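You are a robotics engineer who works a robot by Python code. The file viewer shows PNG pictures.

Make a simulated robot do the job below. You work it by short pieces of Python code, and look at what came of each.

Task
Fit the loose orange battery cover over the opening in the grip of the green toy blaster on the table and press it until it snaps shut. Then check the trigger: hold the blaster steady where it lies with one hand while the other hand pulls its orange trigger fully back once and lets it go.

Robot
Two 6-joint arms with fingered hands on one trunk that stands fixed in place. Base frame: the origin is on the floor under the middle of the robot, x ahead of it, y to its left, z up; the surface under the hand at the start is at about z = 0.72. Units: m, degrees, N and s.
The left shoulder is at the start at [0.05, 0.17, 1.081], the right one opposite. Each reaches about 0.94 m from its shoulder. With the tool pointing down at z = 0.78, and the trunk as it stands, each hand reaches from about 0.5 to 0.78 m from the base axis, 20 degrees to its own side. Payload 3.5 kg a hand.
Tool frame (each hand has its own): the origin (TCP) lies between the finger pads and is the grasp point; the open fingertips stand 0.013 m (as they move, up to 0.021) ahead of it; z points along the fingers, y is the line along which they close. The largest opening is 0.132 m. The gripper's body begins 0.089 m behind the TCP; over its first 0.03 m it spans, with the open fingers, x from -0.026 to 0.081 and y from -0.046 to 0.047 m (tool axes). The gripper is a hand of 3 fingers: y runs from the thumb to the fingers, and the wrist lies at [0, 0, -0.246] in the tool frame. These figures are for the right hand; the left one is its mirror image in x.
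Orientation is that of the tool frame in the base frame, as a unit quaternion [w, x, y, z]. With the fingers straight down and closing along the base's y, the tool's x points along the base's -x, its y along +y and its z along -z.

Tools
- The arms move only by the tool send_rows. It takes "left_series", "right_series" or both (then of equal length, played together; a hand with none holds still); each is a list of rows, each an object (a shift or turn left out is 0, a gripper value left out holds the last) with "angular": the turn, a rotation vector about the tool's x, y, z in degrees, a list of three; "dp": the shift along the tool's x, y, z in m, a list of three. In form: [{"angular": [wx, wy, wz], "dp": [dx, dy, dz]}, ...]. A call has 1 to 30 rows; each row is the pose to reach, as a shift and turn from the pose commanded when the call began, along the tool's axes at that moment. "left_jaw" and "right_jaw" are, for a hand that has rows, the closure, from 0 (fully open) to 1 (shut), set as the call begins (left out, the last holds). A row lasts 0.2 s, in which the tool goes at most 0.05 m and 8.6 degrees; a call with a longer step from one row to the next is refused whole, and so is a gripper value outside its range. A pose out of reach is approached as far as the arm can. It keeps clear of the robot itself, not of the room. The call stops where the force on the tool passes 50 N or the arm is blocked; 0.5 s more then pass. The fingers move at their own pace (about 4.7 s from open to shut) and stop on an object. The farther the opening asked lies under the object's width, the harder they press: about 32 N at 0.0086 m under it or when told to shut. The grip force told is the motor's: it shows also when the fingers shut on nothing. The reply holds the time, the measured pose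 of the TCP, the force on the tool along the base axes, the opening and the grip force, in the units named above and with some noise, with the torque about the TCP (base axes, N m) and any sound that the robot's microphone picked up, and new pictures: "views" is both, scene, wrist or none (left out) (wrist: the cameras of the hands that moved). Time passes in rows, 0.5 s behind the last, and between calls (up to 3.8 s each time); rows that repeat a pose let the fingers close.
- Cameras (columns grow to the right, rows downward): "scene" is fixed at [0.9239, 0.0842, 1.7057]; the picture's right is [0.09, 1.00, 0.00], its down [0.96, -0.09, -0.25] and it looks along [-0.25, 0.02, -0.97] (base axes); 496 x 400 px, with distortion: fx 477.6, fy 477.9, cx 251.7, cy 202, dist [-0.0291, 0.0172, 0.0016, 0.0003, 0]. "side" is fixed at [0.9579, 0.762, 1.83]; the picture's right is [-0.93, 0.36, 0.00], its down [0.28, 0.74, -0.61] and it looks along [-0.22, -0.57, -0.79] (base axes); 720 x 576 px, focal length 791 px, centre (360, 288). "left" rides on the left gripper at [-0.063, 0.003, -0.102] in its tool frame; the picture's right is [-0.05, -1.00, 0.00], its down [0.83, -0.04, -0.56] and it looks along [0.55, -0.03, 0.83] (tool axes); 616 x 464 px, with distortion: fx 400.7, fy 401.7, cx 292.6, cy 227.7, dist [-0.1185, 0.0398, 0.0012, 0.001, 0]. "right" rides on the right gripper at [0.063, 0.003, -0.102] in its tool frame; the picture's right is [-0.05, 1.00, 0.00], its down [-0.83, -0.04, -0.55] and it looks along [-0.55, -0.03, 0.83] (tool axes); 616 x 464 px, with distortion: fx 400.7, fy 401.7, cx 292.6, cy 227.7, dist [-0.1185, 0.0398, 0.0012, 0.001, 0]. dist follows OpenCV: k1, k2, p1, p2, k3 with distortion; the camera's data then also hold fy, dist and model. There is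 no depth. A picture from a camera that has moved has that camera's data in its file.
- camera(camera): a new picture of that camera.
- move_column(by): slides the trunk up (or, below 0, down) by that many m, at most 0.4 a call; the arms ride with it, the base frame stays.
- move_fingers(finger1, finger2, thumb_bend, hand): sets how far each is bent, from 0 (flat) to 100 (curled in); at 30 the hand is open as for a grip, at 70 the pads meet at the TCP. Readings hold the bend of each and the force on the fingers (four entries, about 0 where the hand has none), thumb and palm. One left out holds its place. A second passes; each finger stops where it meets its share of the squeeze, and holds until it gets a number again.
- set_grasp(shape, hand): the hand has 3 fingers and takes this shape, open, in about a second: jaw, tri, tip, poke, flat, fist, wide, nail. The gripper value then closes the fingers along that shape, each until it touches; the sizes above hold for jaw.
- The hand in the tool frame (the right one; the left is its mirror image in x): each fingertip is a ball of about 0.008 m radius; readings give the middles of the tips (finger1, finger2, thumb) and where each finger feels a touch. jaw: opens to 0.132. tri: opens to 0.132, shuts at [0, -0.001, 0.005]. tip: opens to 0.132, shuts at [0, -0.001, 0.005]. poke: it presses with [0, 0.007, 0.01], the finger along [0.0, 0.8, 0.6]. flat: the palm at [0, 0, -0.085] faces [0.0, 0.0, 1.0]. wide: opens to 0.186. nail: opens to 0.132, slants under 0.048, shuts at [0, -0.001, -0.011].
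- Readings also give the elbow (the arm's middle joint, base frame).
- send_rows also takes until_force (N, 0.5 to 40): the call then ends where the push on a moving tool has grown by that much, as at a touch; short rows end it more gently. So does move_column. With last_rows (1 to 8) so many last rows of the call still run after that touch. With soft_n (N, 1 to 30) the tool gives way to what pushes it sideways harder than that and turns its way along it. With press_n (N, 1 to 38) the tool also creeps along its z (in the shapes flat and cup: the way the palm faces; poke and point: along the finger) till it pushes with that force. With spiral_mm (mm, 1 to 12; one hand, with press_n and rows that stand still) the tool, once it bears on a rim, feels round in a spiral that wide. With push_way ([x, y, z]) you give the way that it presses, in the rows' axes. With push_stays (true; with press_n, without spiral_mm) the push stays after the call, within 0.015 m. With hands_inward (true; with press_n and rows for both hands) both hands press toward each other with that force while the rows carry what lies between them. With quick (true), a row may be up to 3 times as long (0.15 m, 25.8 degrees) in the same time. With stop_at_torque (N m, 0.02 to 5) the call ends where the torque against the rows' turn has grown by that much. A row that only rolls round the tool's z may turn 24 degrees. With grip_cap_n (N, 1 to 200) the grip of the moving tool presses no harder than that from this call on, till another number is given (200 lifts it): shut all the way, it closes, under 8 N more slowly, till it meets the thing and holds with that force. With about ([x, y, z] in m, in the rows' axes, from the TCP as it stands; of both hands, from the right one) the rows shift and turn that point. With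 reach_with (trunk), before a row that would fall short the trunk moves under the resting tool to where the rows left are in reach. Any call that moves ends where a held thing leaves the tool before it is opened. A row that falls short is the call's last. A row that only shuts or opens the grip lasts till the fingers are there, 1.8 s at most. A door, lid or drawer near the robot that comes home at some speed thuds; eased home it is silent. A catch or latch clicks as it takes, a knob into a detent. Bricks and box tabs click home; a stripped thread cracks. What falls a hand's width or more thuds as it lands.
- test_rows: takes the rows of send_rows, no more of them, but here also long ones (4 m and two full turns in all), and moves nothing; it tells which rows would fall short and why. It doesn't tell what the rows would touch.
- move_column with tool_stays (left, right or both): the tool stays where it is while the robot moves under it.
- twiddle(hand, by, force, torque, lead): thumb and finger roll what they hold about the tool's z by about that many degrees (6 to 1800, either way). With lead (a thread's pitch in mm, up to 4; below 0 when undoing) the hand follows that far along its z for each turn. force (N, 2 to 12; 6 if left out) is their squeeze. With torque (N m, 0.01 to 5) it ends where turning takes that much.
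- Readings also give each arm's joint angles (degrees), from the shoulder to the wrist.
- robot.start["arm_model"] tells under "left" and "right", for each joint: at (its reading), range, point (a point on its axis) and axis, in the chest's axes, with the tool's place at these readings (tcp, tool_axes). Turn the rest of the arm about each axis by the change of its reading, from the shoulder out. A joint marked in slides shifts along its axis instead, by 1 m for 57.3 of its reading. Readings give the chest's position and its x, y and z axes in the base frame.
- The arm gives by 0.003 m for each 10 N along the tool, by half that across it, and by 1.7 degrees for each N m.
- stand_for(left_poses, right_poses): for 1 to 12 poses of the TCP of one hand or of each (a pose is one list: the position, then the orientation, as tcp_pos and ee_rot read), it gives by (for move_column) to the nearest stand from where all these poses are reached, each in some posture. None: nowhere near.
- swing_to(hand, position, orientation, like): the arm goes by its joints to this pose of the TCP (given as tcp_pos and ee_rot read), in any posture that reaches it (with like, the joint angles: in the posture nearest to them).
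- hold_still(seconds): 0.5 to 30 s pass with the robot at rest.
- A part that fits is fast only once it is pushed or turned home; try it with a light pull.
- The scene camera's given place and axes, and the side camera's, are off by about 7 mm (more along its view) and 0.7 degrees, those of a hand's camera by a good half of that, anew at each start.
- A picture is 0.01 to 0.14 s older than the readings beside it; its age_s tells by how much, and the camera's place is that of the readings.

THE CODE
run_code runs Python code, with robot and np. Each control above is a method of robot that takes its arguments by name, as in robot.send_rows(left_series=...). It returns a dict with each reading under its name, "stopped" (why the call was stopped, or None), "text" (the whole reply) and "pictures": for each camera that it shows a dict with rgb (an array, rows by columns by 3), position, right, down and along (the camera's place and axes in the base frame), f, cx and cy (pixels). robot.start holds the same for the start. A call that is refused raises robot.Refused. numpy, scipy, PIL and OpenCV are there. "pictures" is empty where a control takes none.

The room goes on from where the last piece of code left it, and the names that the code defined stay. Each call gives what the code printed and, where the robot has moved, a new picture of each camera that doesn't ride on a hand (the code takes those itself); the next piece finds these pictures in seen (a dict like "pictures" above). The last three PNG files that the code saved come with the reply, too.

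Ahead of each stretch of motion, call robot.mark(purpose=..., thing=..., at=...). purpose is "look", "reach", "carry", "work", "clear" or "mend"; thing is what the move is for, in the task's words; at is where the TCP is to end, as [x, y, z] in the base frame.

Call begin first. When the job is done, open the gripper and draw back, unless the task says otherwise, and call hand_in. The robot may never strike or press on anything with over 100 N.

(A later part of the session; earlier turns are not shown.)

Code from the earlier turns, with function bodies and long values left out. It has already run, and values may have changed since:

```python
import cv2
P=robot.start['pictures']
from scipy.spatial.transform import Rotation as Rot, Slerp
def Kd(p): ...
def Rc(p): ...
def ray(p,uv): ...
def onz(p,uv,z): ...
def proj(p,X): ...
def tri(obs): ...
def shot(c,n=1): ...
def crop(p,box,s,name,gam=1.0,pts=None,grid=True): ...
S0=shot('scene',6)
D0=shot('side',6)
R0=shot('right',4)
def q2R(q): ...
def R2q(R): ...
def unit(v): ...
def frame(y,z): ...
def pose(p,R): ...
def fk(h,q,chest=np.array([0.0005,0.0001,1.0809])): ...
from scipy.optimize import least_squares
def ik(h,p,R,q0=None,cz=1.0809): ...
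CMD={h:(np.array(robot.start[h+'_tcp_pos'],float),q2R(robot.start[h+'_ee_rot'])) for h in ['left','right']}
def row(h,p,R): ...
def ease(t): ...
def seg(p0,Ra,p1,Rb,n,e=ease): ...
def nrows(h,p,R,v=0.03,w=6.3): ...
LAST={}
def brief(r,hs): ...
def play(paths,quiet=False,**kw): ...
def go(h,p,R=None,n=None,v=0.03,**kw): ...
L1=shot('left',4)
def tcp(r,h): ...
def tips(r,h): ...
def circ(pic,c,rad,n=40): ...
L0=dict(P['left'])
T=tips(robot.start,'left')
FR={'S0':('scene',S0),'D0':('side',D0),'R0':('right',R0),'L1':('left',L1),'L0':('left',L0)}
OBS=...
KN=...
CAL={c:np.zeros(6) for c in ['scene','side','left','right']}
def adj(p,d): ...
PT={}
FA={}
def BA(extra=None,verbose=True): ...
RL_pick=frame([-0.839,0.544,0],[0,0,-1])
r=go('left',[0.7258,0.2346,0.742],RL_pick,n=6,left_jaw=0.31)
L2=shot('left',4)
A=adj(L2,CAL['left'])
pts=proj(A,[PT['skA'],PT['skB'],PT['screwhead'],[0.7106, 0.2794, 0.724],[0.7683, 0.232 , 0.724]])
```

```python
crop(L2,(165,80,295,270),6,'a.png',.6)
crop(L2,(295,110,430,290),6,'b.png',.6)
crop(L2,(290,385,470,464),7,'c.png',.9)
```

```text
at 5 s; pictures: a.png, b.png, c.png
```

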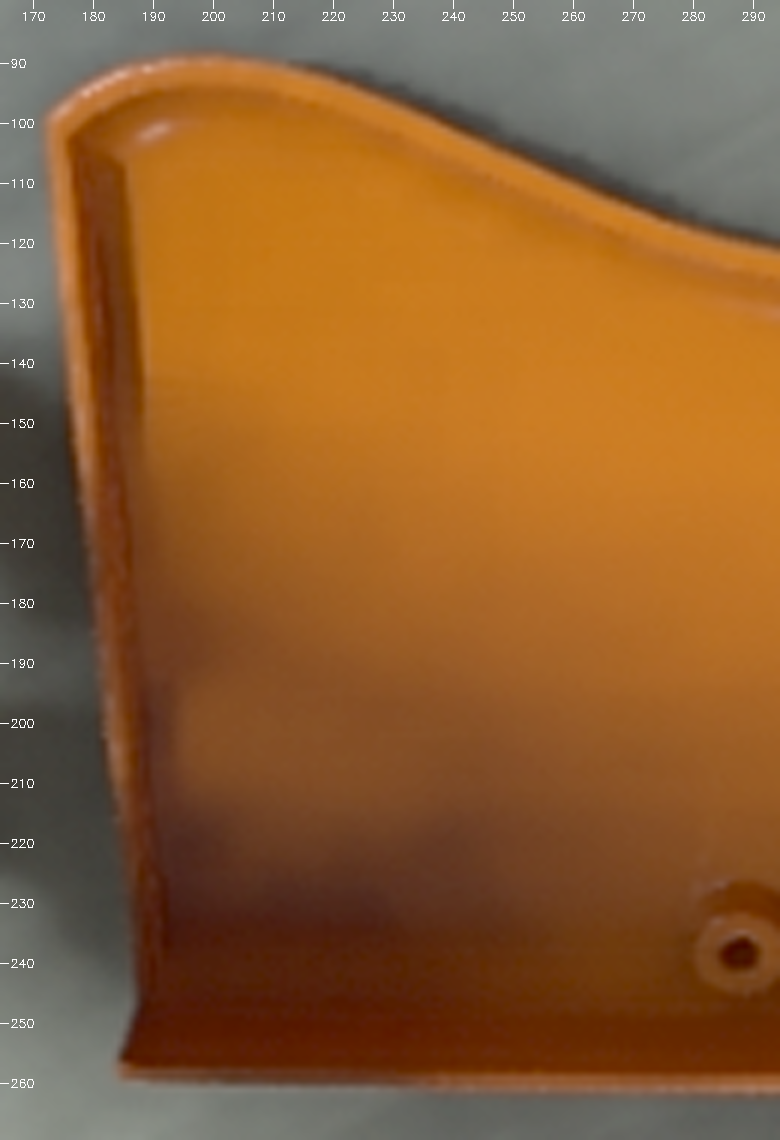

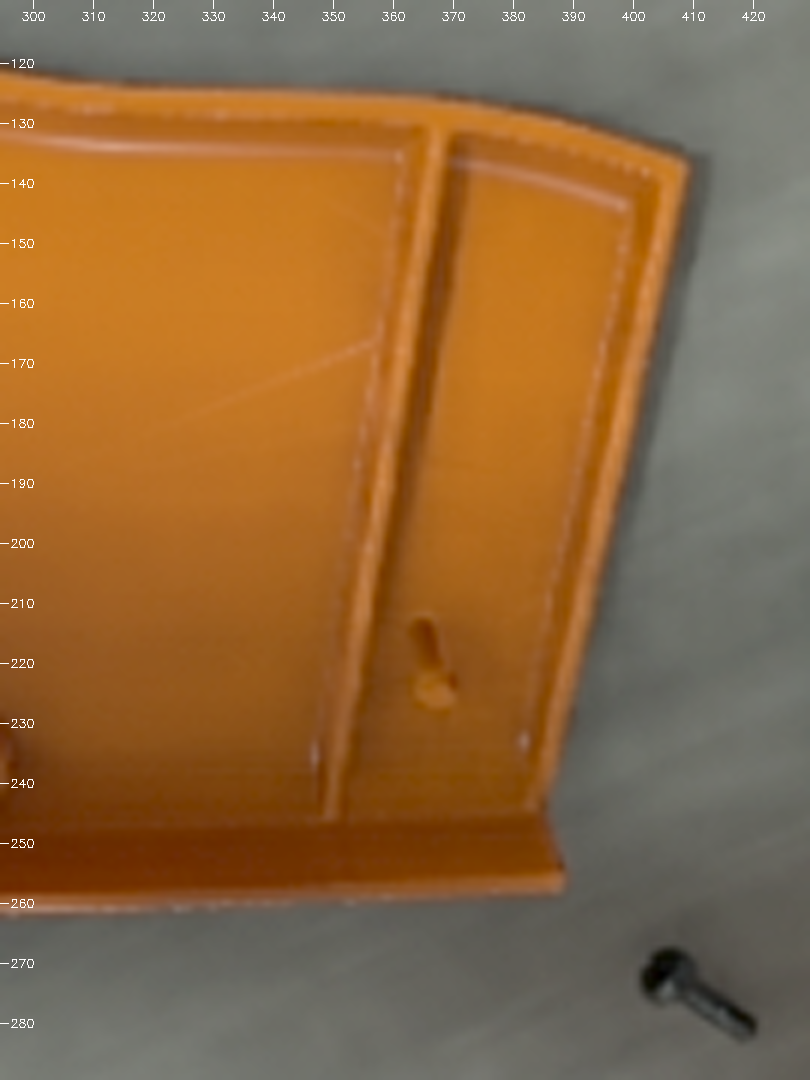

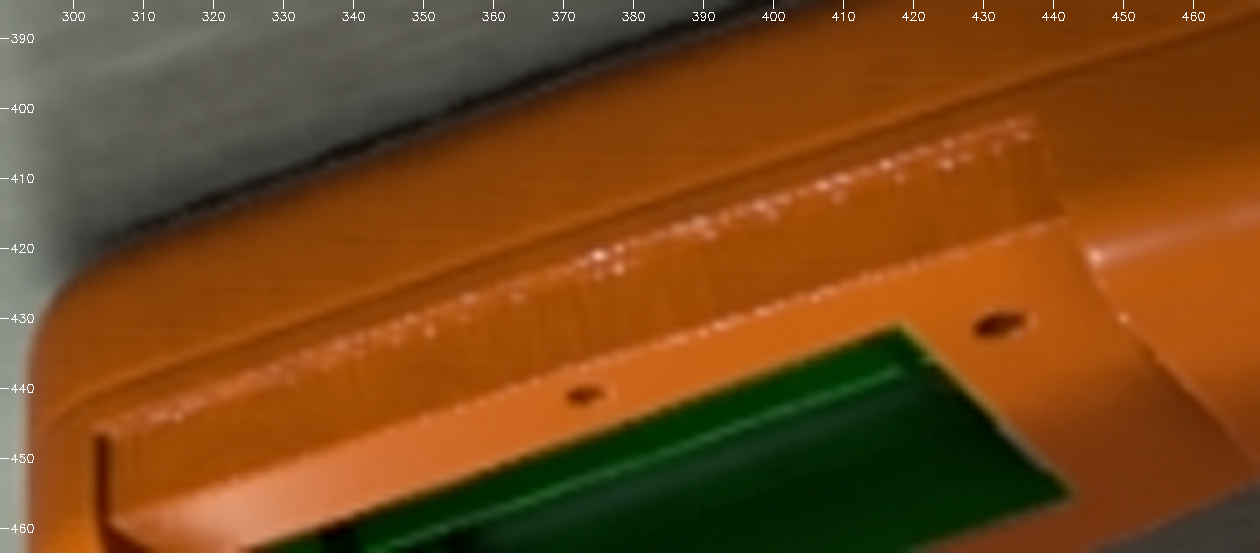

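```python
FR['L2']=('left',L2)
OBS['L2']={'skA':(184.3,259.2),'skB':(388.4,257.8),'boss':(287.6,238.3),'screwhead':(405.7,272.0),'cD':(172.0,99.2),'cC':(409.5,136.4),'pin':(366.8,224.5),
  'hole_mid':(432.2,430.8),'hole_s':(372.8,440.9),'o3':(418.0,430.8),'o4':(443.2,455.2),'ribS':(349.5,246.2),'seatA':(305,459.5),'seatB':(440.5,415.6),'ledgeA':(303.5,446.3),'ledgeB':(437.3,401.0)}
OBS['L1'].update({'cD':(243.5,33.5),'cC':(388.3,66.3),'pin':(360.1,125.6),'ribS':(347.8,143.2),'seatA':(308.8,323.0),'seatB':(409.5,281.8),'ledgeA':(307,314.5),'ledgeB':(407.6,272.5)})
BA()
```

```text
cost 23.331920547215486 212
scene [-0.0021  0.0004 -0.0161] [-0.0707 -0.0812 -0.5048]
side [-0.0014 -0.0003 -0.0058] [ 0.069  -0.5079  0.1567]
left [ 0.001  -0.0009 -0.0005] [-0.1336 -0.1056 -0.0933]
right [ 0.0013 -0.0019  0.0133] [ 0.1694  0.0506 -0.0279]
boss [0.715  0.218  0.7254] {'L1': [-0.1, -0.0], 'L2': [0.0, 0.0]}
cC [0.7681 0.232  0.7238] {'L1': [0.0, -0.0], 'L2': [-0.0, 0.0]}
cD [0.7107 0.2795 0.7259] {'L1': [-0.1, -0.1], 'L2': [0.1, 0.1]}
hole_butt [0.6521 0.0941 0.7496] {'S0': [0.1, 0.1], 'D0': [0.1, 0.1], 'R0': [-0.1, -0.0], 'L1': [0.1, 0.2]}
hole_g [0.7894 0.0984 0.7511] {'S0': [-0.1, -0.0], 'D0': [-0.0, 0.1], 'R0': [0.1, 0.0]}
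hole_g2 [0.7848 0.024  0.7523] {'S0': [-0.0, -0.1], 'D0': [-0.2, 0.0], 'R0': [0.1, -0.2]}
hole_mid [0.7252 0.0978 0.7452] {'S0': [-0.1, -0.2], 'D0': [-0.1, 0.1], 'R0': [0.1, -0.2], 'L1': [0.3, -0.0], 'L2': [-0.1, -0.0]}
hole_s [0.6968 0.1041 0.7449] {'S0': [-0.1, 0.1], 'D0': [0.1, 0.1], 'R0': [-0.0, -0.1], 'L1': [0.2, -0.0], 'L2': [-0.1, 0.1]}
hole_top [0.7541 0.0934 0.7506] {'S0': [0.0, -0.2], 'D0': [0.1, 0.1], 'R0': [-0.1, -0.2], 'L1': [0.4, -0.0]}
ledgeA [0.6591 0.1059 0.7384] {'L1': [0.1, 0.0], 'L2': [-0.1, -0.0]}
ledgeB [0.7336 0.1103 0.7387] {'L1': [-0.2, 0.0], 'L2': [0.2, -0.0]}
o1 [0.6682 0.0648 0.7451] {'S0': [-0.2, 0.2], 'D0': [-0.1, -0.2], 'R0': [0.3, -0.0], 'L1': [-0.1, -0.2]}
o2 [0.6644 0.0949 0.7449] {'S0': [0.0, -0.1], 'D0': [0.3, 0.1], 'R0': [-0.2, 0.4], 'L1': [0.1, 0.1]}
o3 [0.7189 0.1009 0.7448] {'S0': [0.3, 0.3], 'D0': [-0.3, 0.0], 'R0': [-0.4, 0.4], 'L1': [-0.2, 0.1], 'L2': [-0.5, 0.1]}
o4 [0.7225 0.0711 0.7456] {'S0': [-0.0, 0.3], 'D0': [-0.1, -0.1], 'R0': [0.2, -0.2], 'L1': [0.2, -0.0], 'L2': [-0.3, 0.0]}
pin [0.7429 0.2107 0.7278] {'L1': [-0.2, -0.0], 'L2': [0.1, -0.0]}
ribS [0.7329 0.2032 0.7249] {'L1': [0.1, 0.0], 'L2': [-0.1, -0.0]}
screwhead [0.7465 0.1779 0.722 ] {'S0': [-0.2, 0.0], 'D0': [0.1, -0.2], 'R0': [0.0, 0.0], 'L1': [0.1, -0.4], 'L2': [-0.0, 0.0]}
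seatA [0.659  0.104  0.7447] {'L1': [-0.4, -0.1], 'L2': [0.3, 0.0]}
seatB [0.7326 0.1078 0.7446] {'L1': [-0.2, 0.0], 'L2': [0.1, -0.0]}
skA [0.6804 0.2326 0.7318] {'S0': [0.2, -0.2], 'D0': [-0.2, 0.2], 'L1': [-0.2, 0.4], 'L2': [0.1, -0.1]}
skB [0.7445 0.1967 0.732 ] {'S0': [0.1, -0.0], 'D0': [0.2, -0.3], 'L1': [-0.0, 0.1], 'L2': [0.2, -0.3]}
L1 [[1.6, -0.2], [0.8, 0.5], [-1.1, -0.7]]
L0 [[-1.5, -0.5], [-0.1, 0.7], [-0.4, -1.0]]
R0 [[-0.0, -0.8], [-0.3, 2.1], [-0.4, -0.2]]
at 5 s; pictures: none, as the robot has not moved
```

```python
CMD['left']=(np.array([0.7277,0.2341,0.7422]),RL_pick)
r=go('left',[0.7256,0.2349,0.7315],RL_pick,n=6,until_force=2.0)
```

```text
left err [-0.0006  0.0008  0.0024] [-0.05 -0.16  0.03]
t: 6.8
left_tcp_pos: [0.725, 0.2357, 0.7339]
left_ee_rot: [0.001, -0.478, 0.879, -0.001]
left_wrist_force: [-0.2, 0.0, -0.2]
left_torque: [-0.02, 0.0, -0.02]
left_finger_gap: 0.0902
left_gripper_force: 0.1
left_shape: jaw
left_bend: [42.0, 42.0, 43.0]
left_finger forces: [0.1, 0.1, 0.0, 0.0, 0.0, 0.1]
left_fingertips: [[-0.0122, 0.0536, 0.0048], [0.0123, 0.0539, 0.0051], [0.0004, -0.055, 0.0058]]
left_joint angles: [5.6, 81.7, 0.0, 15.1, 0.1, -81.5, 141.5]
left_elbow: [0.6259, 0.2235, 0.9944]
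right_tcp_pos: [0.6581, -0.1272, 1.0158]
right_ee_rot: [-0.001, 0.0, 1.0, 0.0]
right_wrist_force: [-0.4, -0.8, -0.8]
right_torque: [0.01, -0.02, -0.02]
right_finger_gap: 0.1319
right_gripper_force: 0.0
right_shape: jaw
right_bend: [30.0, 30.0, 30.0]
right_finger forces: [0.1, 0.0, 0.1, 0.0, 0.0, 0.0]
right_fingertips: [[0.0116, 0.0739, 0.0049], [-0.0125, 0.0742, 0.0046], [-0.0002, -0.0746, 0.0041]]
right_joint angles: [-4.0, 106.7, 0.0, 12.3, 0.0, -106.7, -85.9]
right_elbow: [0.5608, -0.1349, 1.233]
left joints allow a turn about the tool's z of: [310.0, -30.0]
trunk travel left (down, up): [-0.566, 0.144]
chest position: [0.0006, -0.0001, 1.0808]
chest axes: [[1.0, 0.0, -0.0004], [0.0, 1.0, -0.0001], [0.0004, 0.0001, 1.0]]
stopped in row 6 (left hand): the force on the tool changed by as much as was asked; the commanded pose now lies on the row's line, as far along as the tool got
at 7 s; pictures: scene, side
```

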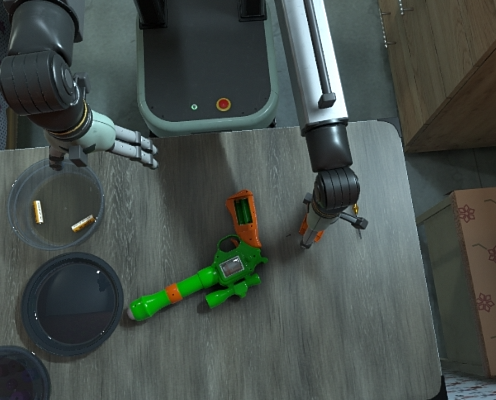

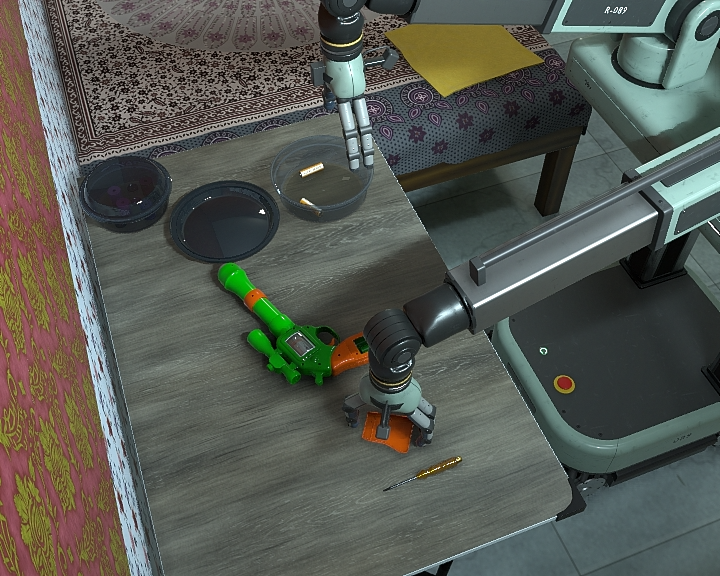

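```python
def txt(r,hs):
    for l in r['text'].split('\n'):
        if l.startswith(('chest','trunk')): continue
        if any(l.startswith(o) for o in ['left','right'] if o not in hs): continue
        print(l)
def play(paths,quiet=False,**kw):
    a={h+'_series':[row(h,p,R) for p,R in ps] for h,ps in paths.items()}
    r=robot.send_rows(**a,**kw); LAST['r']=r
    for h,ps in paths.items():
        if r['stopped'] or 'press_n' in kw or 'soft_n' in kw:
            CMD[h]=(np.array(r[h+'_tcp_pos'],float),q2R(r[h+'_ee_rot']))
        else: CMD[h]=(np.array(ps[-1][0],float),ps[-1][1])
        print(h,'err',np.array(r[h+'_tcp_pos'])-ps[-1][0],np.degrees(Rot.from_matrix(q2R(r[h+'_ee_rot'])@ps[-1][1].T).as_rotvec()).round(2))
    if not quiet: txt(r,list(paths))
    return r
CMD['left']=(np.array([0.7255,0.2352,0.7339]),RL_pick)
p=CMD['left'][0]+[0,0,-0.0003]
r=play({'left':[(p,RL_pick)]*8},left_jaw=1.0,grip_cap_n=6)
L3=shot('left',3);L3['r']=r
crop(L3,(0,0,616,464),2,'a.png',.8)
```

```text
left err [-0.0006  0.0008  0.0034] [-0.1  -0.05  0.03]
t: 9.8
left_tcp_pos: [0.7249, 0.236, 0.737]
left_ee_rot: [0.0, -0.478, 0.879, -0.001]
left_wrist_force: [0.0, 0.2, 4.3]
left_mean force: [0.02, -0.18, 4.38]
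left_torque: [0.1, 0.09, -0.03]
left_finger_gap: 0.0543
left_gripper_force: 5.9
left_shape: jaw
left_bend: [56.0, 56.0, 52.0]
left_finger forces: [2.7, 2.7, 0.0, 0.1, 3.9, 0.1]
left_fingertips: [[-0.012, 0.0314, 0.0041], [0.0116, 0.0325, 0.0034], [-0.0002, -0.0382, 0.0035]]
left_touch: [[-0.0114, 0.0311, 0.0119], [0.0121, 0.0309, 0.0115], [0.0004, -0.0415, 0.013]]
left_joint angles: [5.5, 81.9, 0.0, 15.1, 0.1, -81.7, 141.6]
left_elbow: [0.6229, 0.2261, 0.9965]
left joints allow a turn about the tool's z of: [310.0, -30.0]
at 10 s; pictures: scene, side, a.png
```

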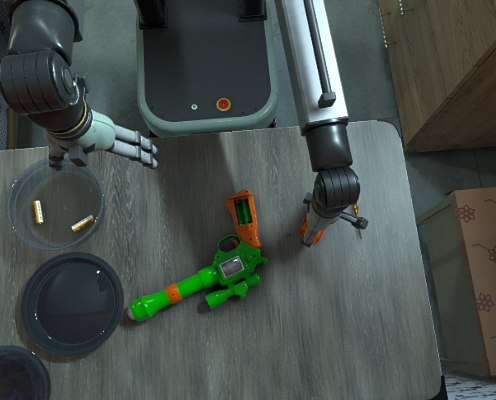

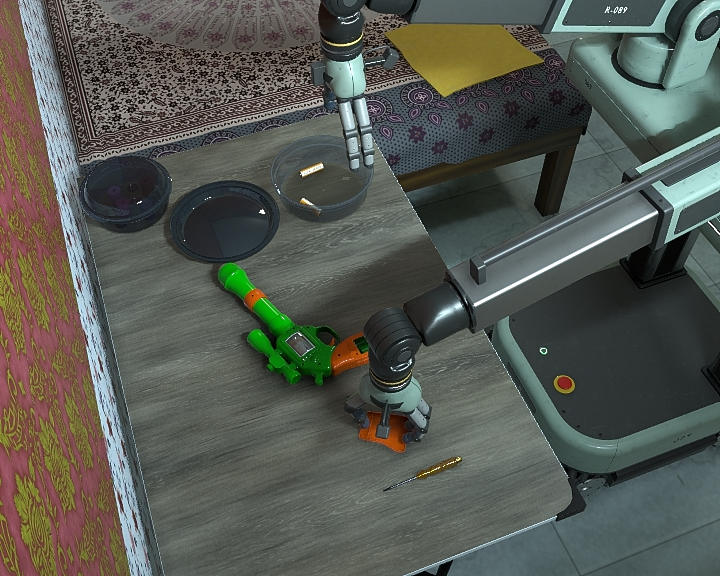

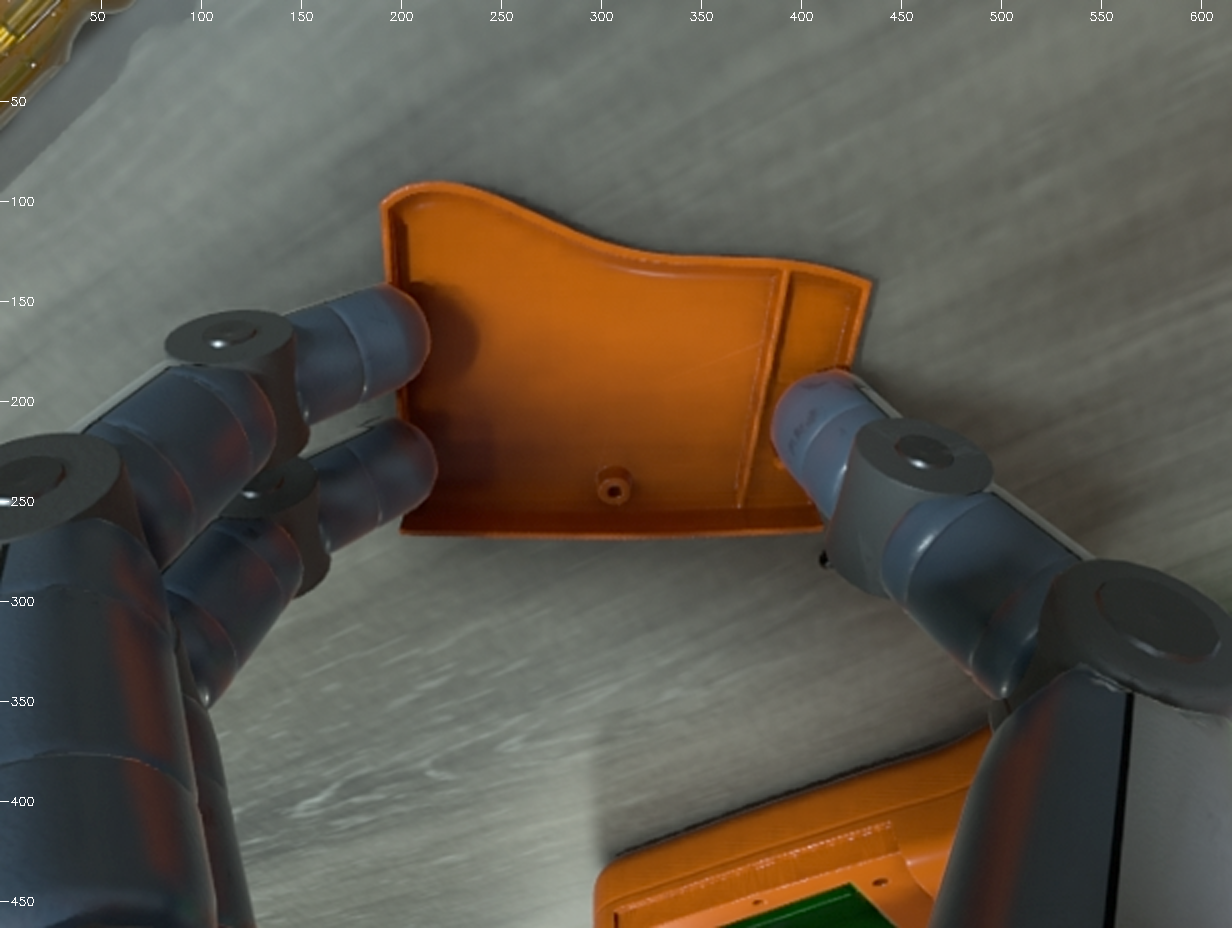

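```python
def cal(p,h): return adj(p,CAL[h])
def on_tool_plane(p,h,uv,axis,val,hh=None):
    o,v=ray(cal(p,h),uv); pp,R=tcp(p['r'],hh or h); o=R.T@(o-pp); v=R.T@v
    return o+v*(val-o[axis])/v[axis]
for nm,p,f,t in [('L0',L0,(12,174),(555,229)),('L1',L1,(43,171),(516,229)),('L2',L2,(56,169),(505,227)),('L3',L3,(115,166),(462,225))]:
    print(nm,'DIP',on_tool_plane(p,'left',f,0,-0.0215),p['r']['left_fingertips'][0],'thumb',on_tool_plane(p,'left',t,0,-0.0105),p['r']['left_fingertips'][2])
print(on_tool_plane(L3,'left',(10,240),0,-0.022),on_tool_plane(L3,'left',(579,310),0,-0.012))
S3=shot('scene',3);D3=shot('side',3)
crop(D3,(330,340,450,465),8,'a.png',.7)
crop(L3,(60,120,260,320),5,'b.png',.6)
A=cal(L3,'left')
for uv,z in [((199.5,266.5),.732),((189.5,100),.7252),((436,140.5),.7252),((307,245),.7254)]: print(onz(A,uv,z))
# floor height from boss base
A=FA['L2']; print(proj(A,[PT['boss']+np.array([0.544,0.839,0])*0.0027+[0,0,-d] for d in [0,.002,.003,.004,.005]]))
```

```text
L0 DIP [-0.0215  0.0655 -0.0226] [-0.0116, 0.0744, 0.0053] thumb [-0.0105 -0.0691 -0.019 ] [-0.0005, -0.0752, 0.0038]
L1 DIP [-0.0215  0.0604 -0.0193] [-0.012, 0.0563, 0.0053] thumb [-0.0105 -0.0583 -0.0187] [-0.0003, -0.0582, 0.0044]
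L2 DIP [-0.0215  0.0599 -0.0183] [-0.0125, 0.0536, 0.0054] thumb [-0.0105 -0.0535 -0.0177] [0.0004, -0.055, 0.0058]
L3 DIP [-0.0215  0.0444 -0.0178] [-0.012, 0.0314, 0.0041] thumb [-0.0105 -0.0411 -0.0194] [-0.0002, -0.0382, 0.0035]
[-0.022   0.0514 -0.0491] [-0.012  -0.0535 -0.0503]
[0.6833 0.2311 0.732 ]
[0.7134 0.278  0.7252]
[0.7709 0.2309 0.7252]
[0.7179 0.2163 0.7254]
[[287.9921 232.191 ]
 [288.0335 229.0848]
 [288.0539 227.5581]
 [288.074  226.0486]
 [288.094  224.5561]]
at 10 s; pictures: a.png, b.png
```

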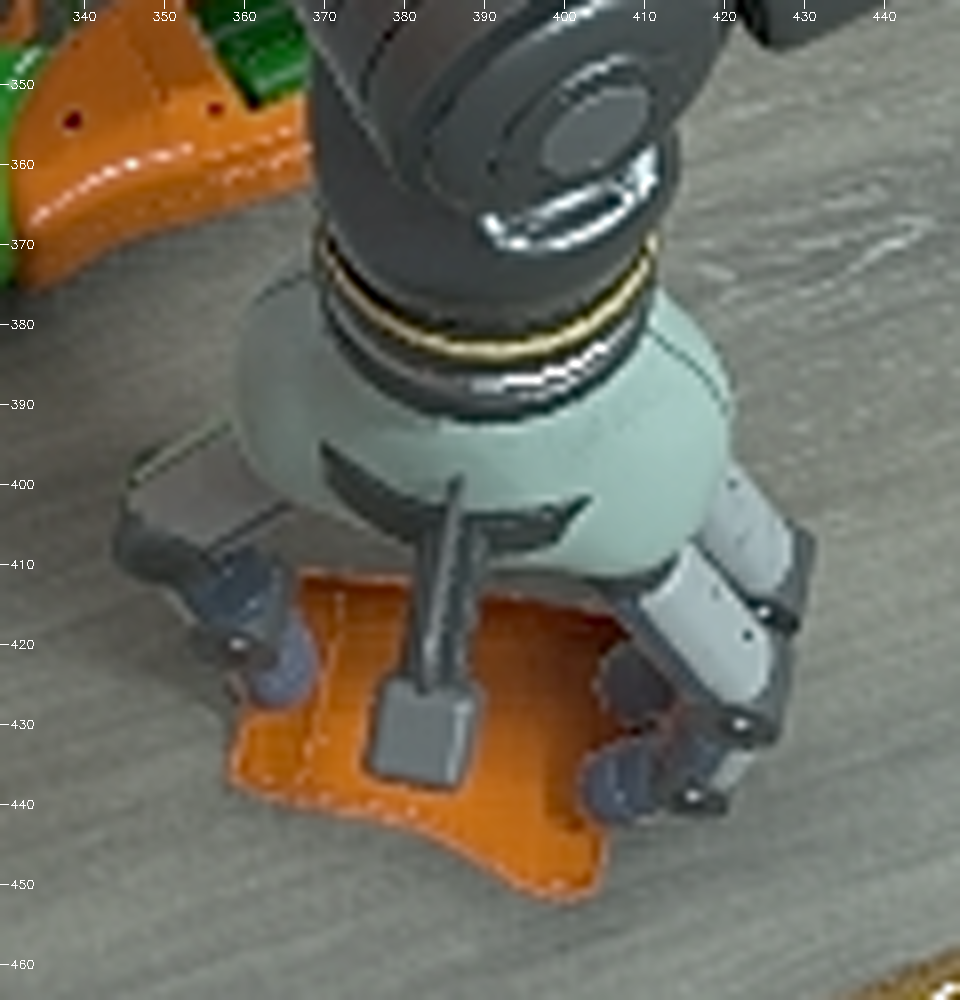

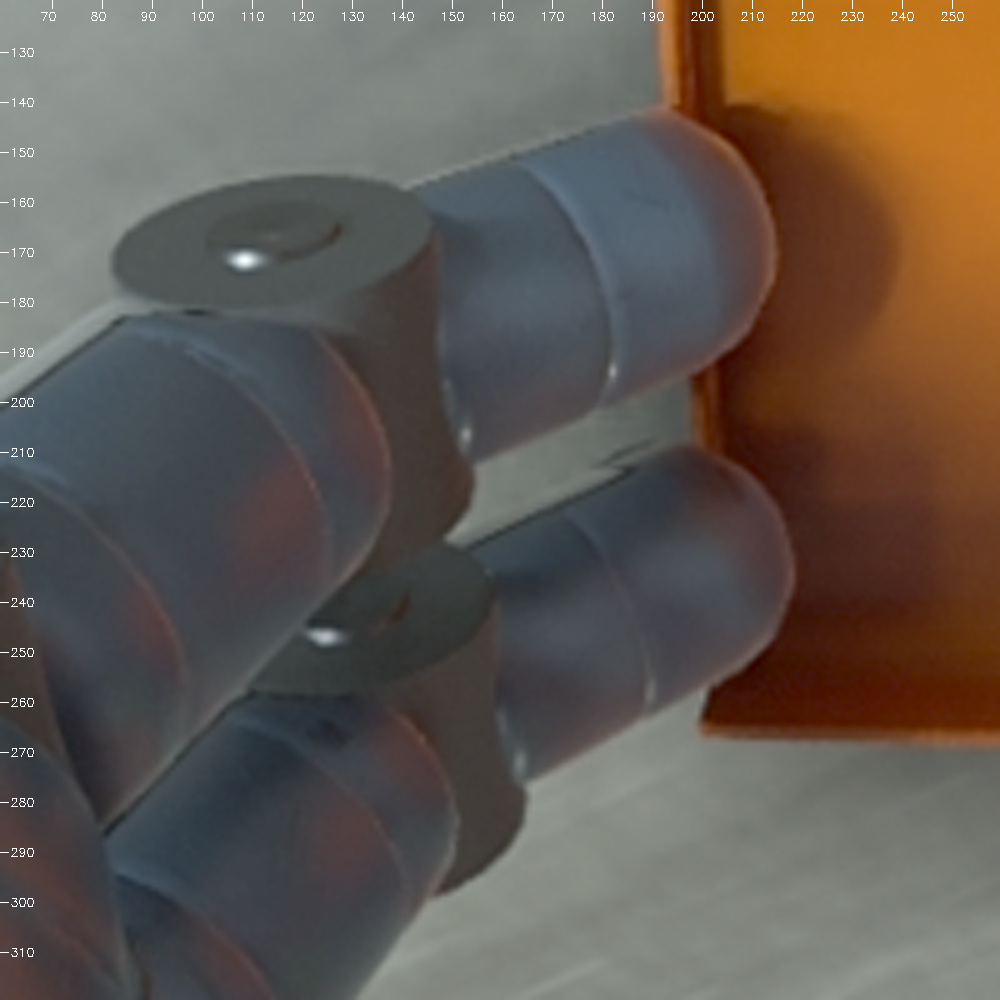

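```python
skA=np.array([0.6833,0.2311,0.732]); us=unit([0.872,-0.489,0]); ns=np.array([0.489,0.872,0])
RL2=frame(ns,[0,0,-1])
pin_pt=skA+us*0.019+ns*0.0006
robot.mark(purpose='mend',thing='orange battery cover',at=[float(pin_pt[0]),float(pin_pt[1]),0.735])
p0=CMD['left'][0]
tgt=np.array([pin_pt[0],pin_pt[1],0.768])
path=[(p0+[0,0,0.006],RL_pick),(p0+[0,0,0.016],RL_pick),(p0+[0,0,0.025],RL_pick)]+seg(p0+[0,0,0.027],RL_pick,tgt,RL2,13)
r=play({'left':path},left_jaw=0.55)
r=robot.set_grasp(shape='tip',hand='left'); txt(r,['left'])
L4=shot('left',3);L4['r']=r
crop(L4,(0,0,616,464),2,'a.png',.8)
```

```text
left err [-0.0015  0.0004  0.0016] [-0.22  0.06 -0.15]
t: 13.5
left_tcp_pos: [0.6987, 0.2227, 0.7696]
left_ee_rot: [0.0, 0.254, 0.967, -0.002]
left_wrist_force: [0.1, 0.1, -0.1]
left_torque: [0.0, 0.0, 0.04]
left_finger_gap: 0.0588
left_gripper_force: 0.0
left_shape: jaw
left_bend: [52.0, 52.0, 52.0]
left_finger forces: [0.0, 0.1, 0.0, 0.0, 0.1, 0.1]
left_fingertips: [[-0.0122, 0.0365, 0.0048], [0.012, 0.0366, 0.0052], [0.0, -0.0381, 0.0035]]
left_joint angles: [4.7, 84.3, 0.0, 13.5, 0.1, -84.4, 56.0]
left_elbow: [0.5999, 0.2181, 1.028]
left joints allow a turn about the tool's z of: [220.0, -110.0]
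t: 14.4
left_tcp_pos: [0.6988, 0.2227, 0.7697]
left_ee_rot: [0.0, 0.253, 0.967, -0.002]
left_wrist_force: [-0.4, 0.1, 0.3]
left_torque: [-0.02, 0.0, 0.02]
left_finger_gap: 0.1314
left_gripper_force: 0.1
left_shape: tip
left_bend: [31.0, 30.0, 31.0]
left_finger forces: [0.0, 0.0, 0.0, 0.1, 0.0, 0.0]
left_fingertips: [[-0.0118, 0.0728, 0.006], [0.0127, 0.0733, 0.0049], [0.0004, -0.0752, 0.0037]]
left_joint angles: [4.7, 84.4, 0.0, 13.5, 0.1, -84.5, 56.1]
left_elbow: [0.5999, 0.2181, 1.028]
at 14 s; pictures: scene, side, a.png
```

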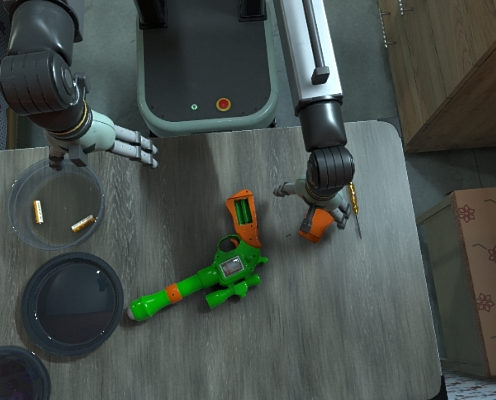

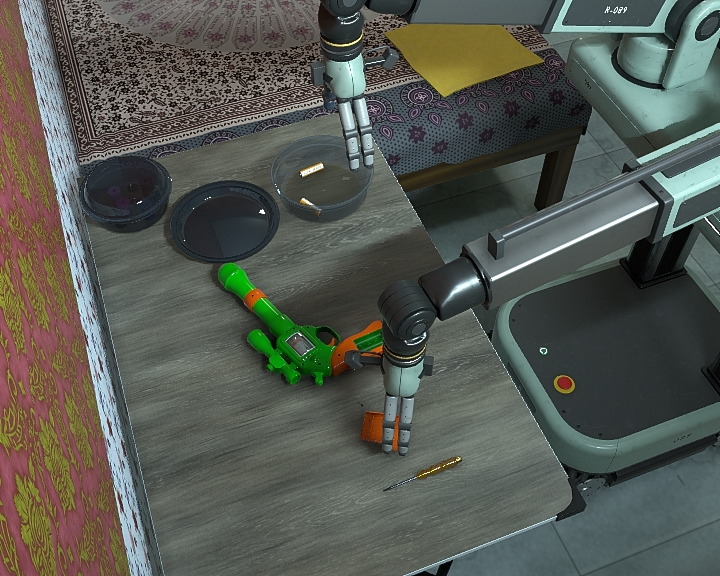

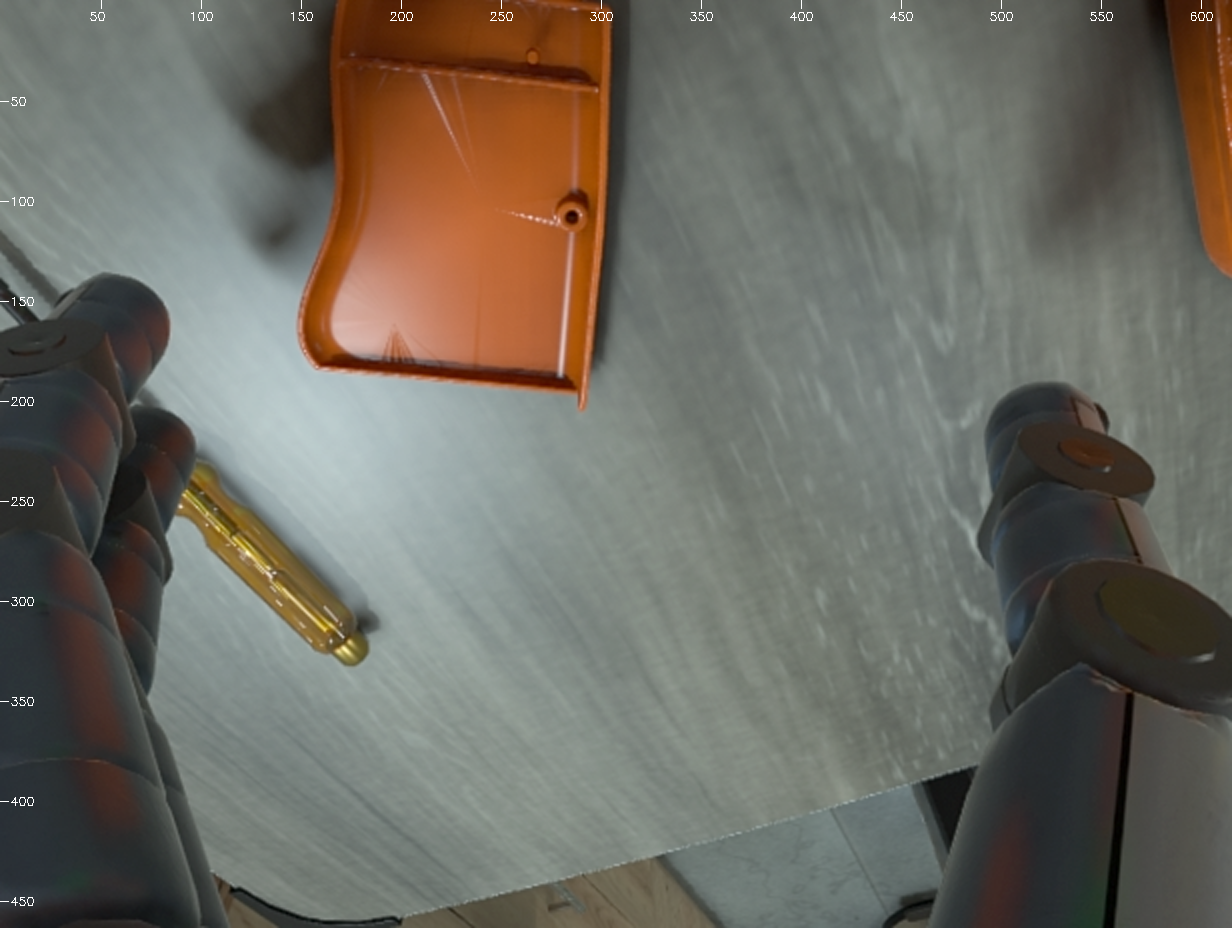

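```python
CMD['left']=(np.array([0.6992,0.2226,0.769]),RL2)
r=go('left',[pin_pt[0],pin_pt[1],0.751],RL2,n=18,left_jaw=0.87)
L5=shot('left',3);L5['r']=r
crop(L5,(0,0,616,464),2,'a.png',.8)
```

```text
left err [-0.0008 -0.0007  0.0007] [-0.22  0.06 -0.04]
t: 20.1
left_tcp_pos: [0.6994, 0.2216, 0.7517]
left_ee_rot: [0.0, 0.253, 0.967, -0.002]
left_wrist_force: [-0.1, -0.7, -0.2]
left_torque: [0.0, 0.0, 0.01]
left_finger_gap: 0.0154
left_gripper_force: 0.1
left_shape: tip
left_bend: [65.0, 65.0, 65.0]
left_finger forces: [0.0, 0.0, 0.0, 0.1, 0.1, 0.0]
left_fingertips: [[-0.0123, 0.0163, 0.0055], [0.0122, 0.0163, 0.0047], [0.0003, -0.0165, 0.0036]]
left_joint angles: [4.6, 82.8, 0.0, 13.6, 0.1, -82.9, 56.1]
left_elbow: [0.6002, 0.2137, 1.0123]
left joints allow a turn about the tool's z of: [220.0, -110.0]
at 20 s; pictures: scene, side, a.png
```

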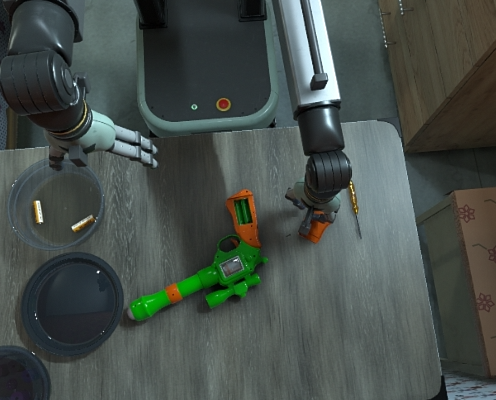

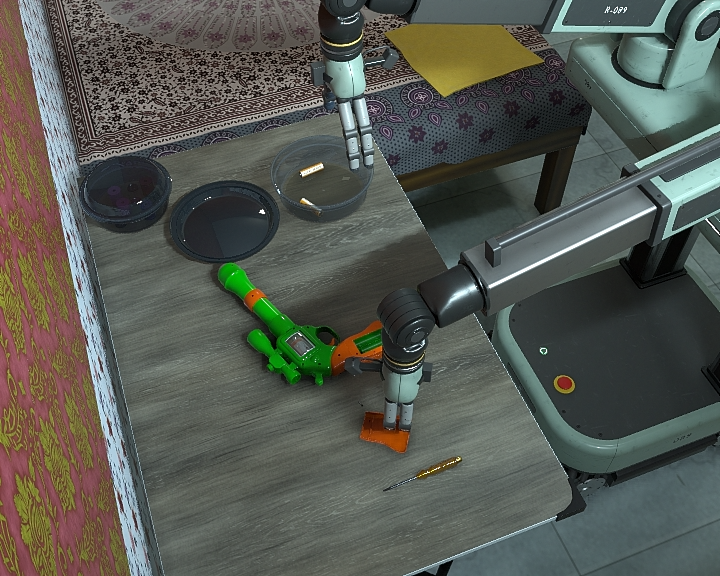

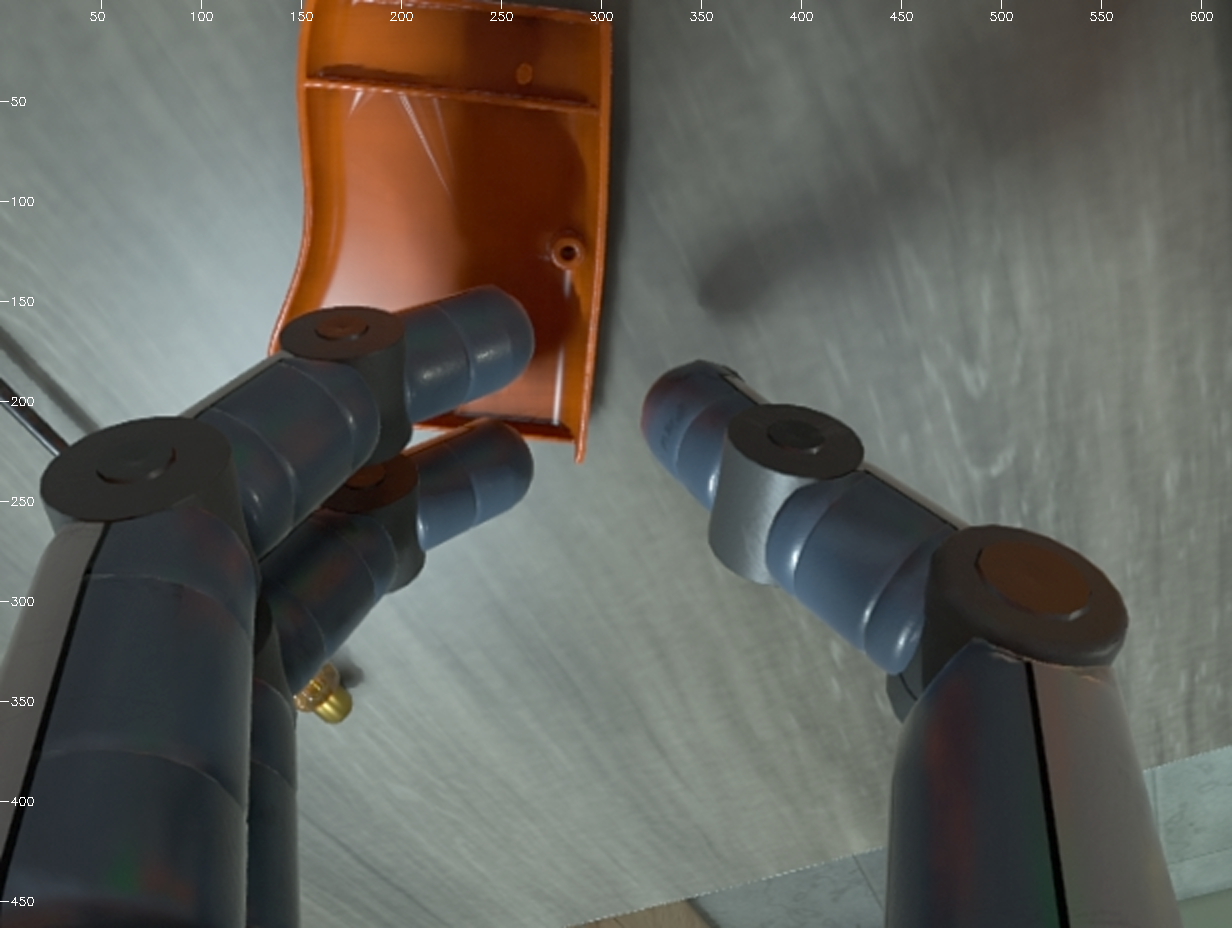

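```python
def omask(rgb):
    a=rgb.astype(float); return (a[...,0]-a[...,1])/(a[...,0]+a[...,1]+10)
m=(omask(L2['rgb'])>0.12).astype(np.uint8); m[:,:165]=0; m[:,415:]=0; m[270:]=0; m[:80]=0
cs=max(cv2.findContours(m,cv2.RETR_EXTERNAL,cv2.CHAIN_APPROX_NONE)[0],key=len)[:,0,:]
eu=unit([0.839,-0.544,0]);ew=np.array([-eu[1],eu[0],0]); O=np.array([PT['skA'][0],PT['skA'][1],0.7198])
def uw(X): d=X-O; return np.array([d@eu,d@ew,d[2]])
top={};bot={}
for u,v in cs:
    top[u]=min(top.get(u,999),v);bot[u]=max(bot.get(u,0),v)
curvy=np.array([uw(onz(FA['L2'],(u,top[u]-.3),0.7252)) for u in range(173,409,8)])
skirt=np.array([uw(onz(FA['L2'],(u,bot[u]+.3),0.732)) for u in range(186,388,14)])
print((curvy[:,:2]*1000).round(1).tolist());print((skirt[:,:2]*1000).round(1).tolist())
CM={n:uw(PT[n]) for n in ['skA','skB','boss','pin','ribS']}
CM['cC']=uw(onz(FA['L2'],OBS['L2']['cC'],.7252));CM['cD']=uw(onz(FA['L2'],OBS['L2']['cD'],.7252))
print({k:(v*1000).round(1) for k,v in CM.items()})
for nm,p,d in [('L4',L4,{'skA':(292,204.5),'boss':(285.3,108.3),'cD':(157.5,184.3)}),('L5',L5,{'skA':(291,231),'boss':(283.5,126.5)})]:
    print(nm,{k:onz(cal(p,'left'),uv,0.7198+CM[k][2]) for k,uv in d.items()})
print([onz(cal(L5,'left'),uv,.732) for uv in [(303.5,20),(302,100),(298,150),(293,200)]])
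crop(L5,(230,0,330,240),5,'a.png',.7)
```

```text
[[0.1, 56.2], [2.7, 58.1], [5.1, 58.8], [7.6, 59.4], [9.9, 59.2], [12.3, 59.0], [14.7, 58.5], [17.1, 57.7], [19.4, 56.9], [21.8, 55.8], [24.2, 55.0], [26.7, 53.9], [29.1, 53.0], [31.6, 51.9], [34.0, 51.4], [36.5, 50.9], [39.0, 50.4], [41.5, 50.2], [43.9, 50.3], [46.4, 50.2], [48.9, 50.3], [51.4, 50.5], [53.8, 50.6], [56.4, 50.4], [58.8, 50.6], [61.4, 50.4], [63.9, 50.3], [66.5, 49.8], [69.2, 49.3], [71.9, 48.5]]
[[0.6, 0.1], [5.7, -0.1], [10.8, 0.2], [15.9, 0.5], [20.9, 0.3], [25.9, 0.2], [31.0, 0.4], [36.0, 0.7], [41.0, 1.0], [46.0, 1.2], [51.0, 1.9], [56.0, 2.6], [61.0, 2.9], [66.1, 3.1], [71.1, 3.8]]
{'skA': array([ 0.,  0., 12.]), 'skB': array([73.3,  4.8, 12.2]), 'boss': array([37. ,  6.7,  5.6]), 'pin': array([64.3, 15.7,  8. ]), 'ribS': array([60.1,  3.9,  5.1]), 'cC': array([73.5, 47.7,  5.4]), 'cD': array([-0.3, 55.7,  5.4])}
L4 {'skA': array([0.6819, 0.2312, 0.7318]), 'boss': array([0.7167, 0.2168, 0.7254]), 'cD': array([0.7122, 0.2788, 0.7252])}
L5 {'skA': array([0.6807, 0.2302, 0.7318]), 'boss': array([0.7155, 0.2158, 0.7254])}
[array([0.743 , 0.1956, 0.732 ]), array([0.7226, 0.2057, 0.732 ]), array([0.7084, 0.214 , 0.732 ]), array([0.6923, 0.2237, 0.732 ])]
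at 20 s; pictures: a.png
```

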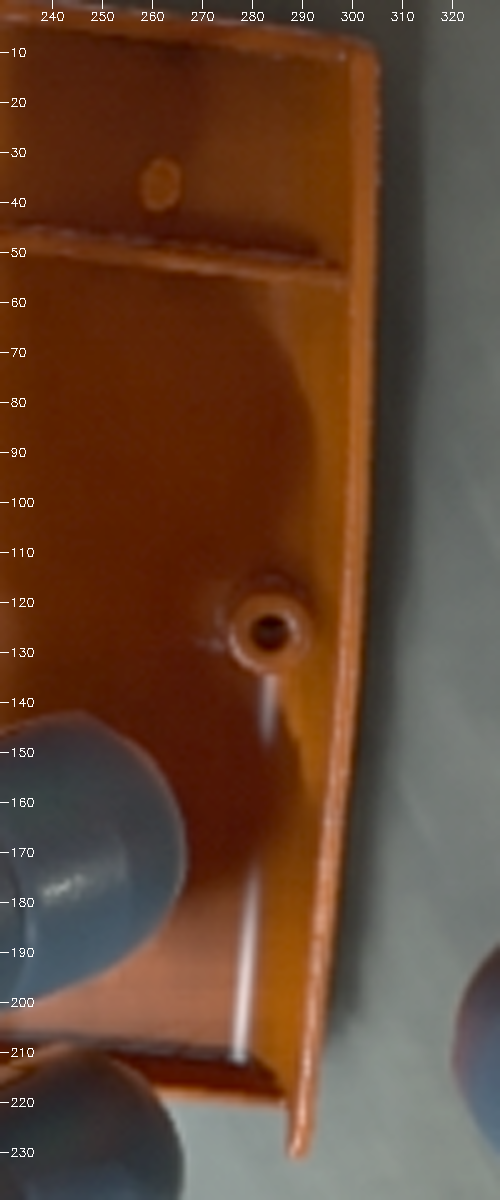

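```python
CMD['left']=(np.array([0.6997,0.2219,0.7514]),RL2)
a=np.radians(6)
ns2=unit([0.497,0.868,0])
RL3=frame(ns2*np.cos(a)+np.array([0,0,1])*np.sin(a),np.array([0,0,-1])*np.cos(a)+ns2*np.sin(a))
g=np.array([0.7116,0.2117,0])
robot.mark(purpose='reach',thing='orange battery cover',at=[0.7116,0.2117,0.7345])
r=go('left',g+[0,0,0.745],RL3,n=4,quiet=True)
L6=shot('left',2);L6['r']=r
crop(L6,(100,20,450,350),3,'a.png',.7)
print(tips(r,'left'))
```

```text
left err [-0.0004 -0.0011 -0.0005] [ 0.14 -0.1  -0.03]
[[0.7302 0.2191 0.7408]
 [0.7089 0.2312 0.7416]
 [0.703  0.1969 0.7391]]
at 21 s; pictures: scene, side, a.png
```

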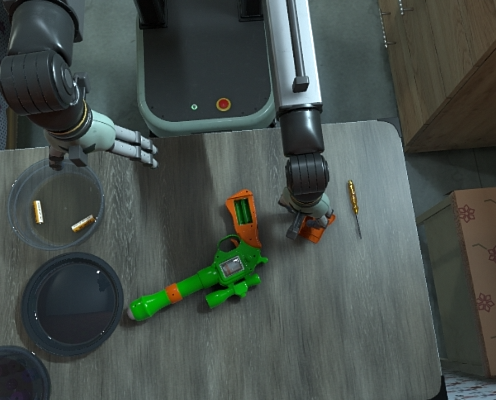

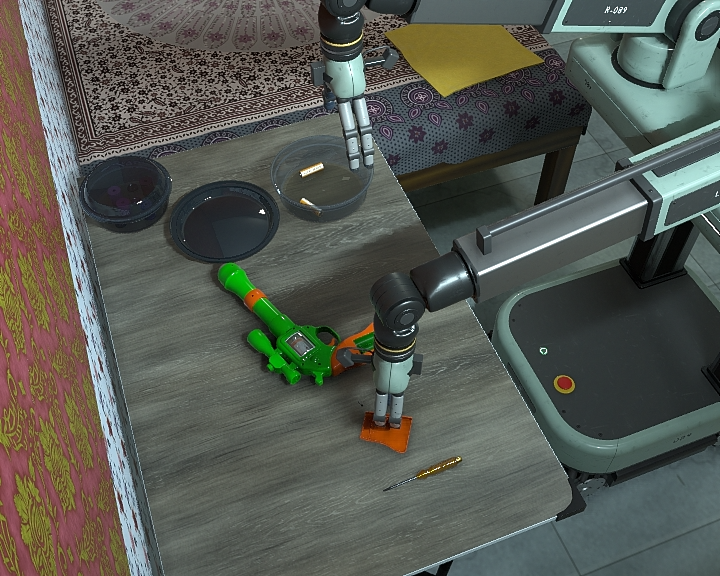

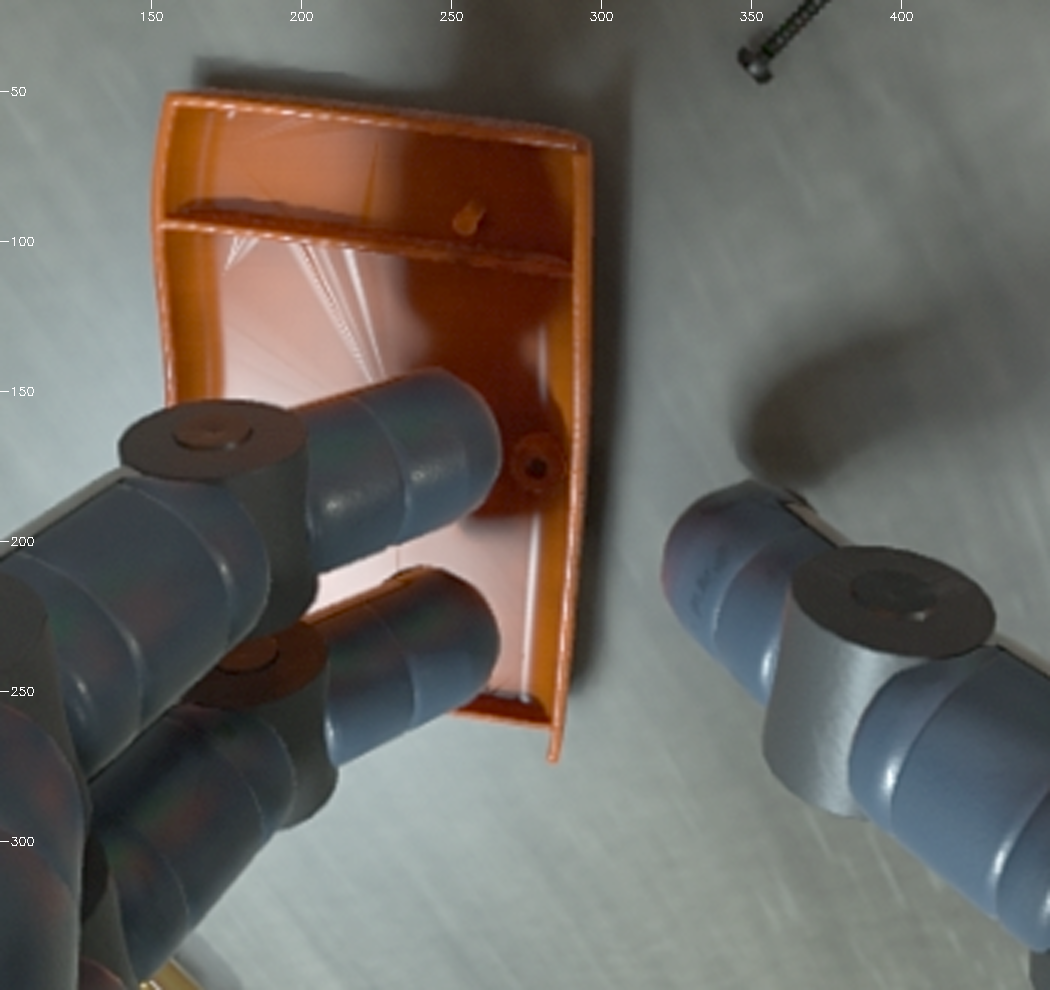

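```python
b=onz(cal(L6,'left'),(278.3,175.3),0.7254); print(b,(b-tcp(r,'left')[0])@us,(b-tcp(r,'left')[0])@ns2)
r=go('left',g+[0.0003,0.0006,0.732],RL3,n=7,until_force=2.0)
print(tips(r,'left'))
```

```text
[0.716  0.2161 0.7254] 0.0015155106186174826 0.007185622563015496
left err [-0.0006  0.0007  0.005 ] [ 0.   -0.18 -0.04]
t: 23.1
left_tcp_pos: [0.7113, 0.213, 0.737]
left_ee_rot: [0.015, 0.257, 0.965, 0.051]
left_wrist_force: [0.0, -0.1, -0.1]
left_torque: [0.0, 0.03, -0.02]
left_finger_gap: 0.0161
left_gripper_force: 0.0
left_shape: tip
left_bend: [65.0, 65.0, 65.0]
left_finger forces: [0.0, 0.1, 0.0, 0.1, 0.1, 0.1]
left_fingertips: [[-0.0123, 0.0163, 0.0055], [0.0122, 0.0163, 0.0047], [0.0004, -0.0177, 0.0042]]
left_joint angles: [1.7, 81.4, 0.0, 13.6, -5.2, -78.2, 59.4]
left_elbow: [0.5998, 0.1875, 0.9961]
left joints allow a turn about the tool's z of: [230.0, -110.0]
stopped in row 6 (left hand): the force on the tool changed by as much as was asked; the commanded pose now lies on the row's line, as far along as the tool got
[[0.7303 0.2214 0.7333]
 [0.709  0.2336 0.734 ]
 [0.7024 0.1983 0.7309]]
at 23 s; pictures: scene, side
```

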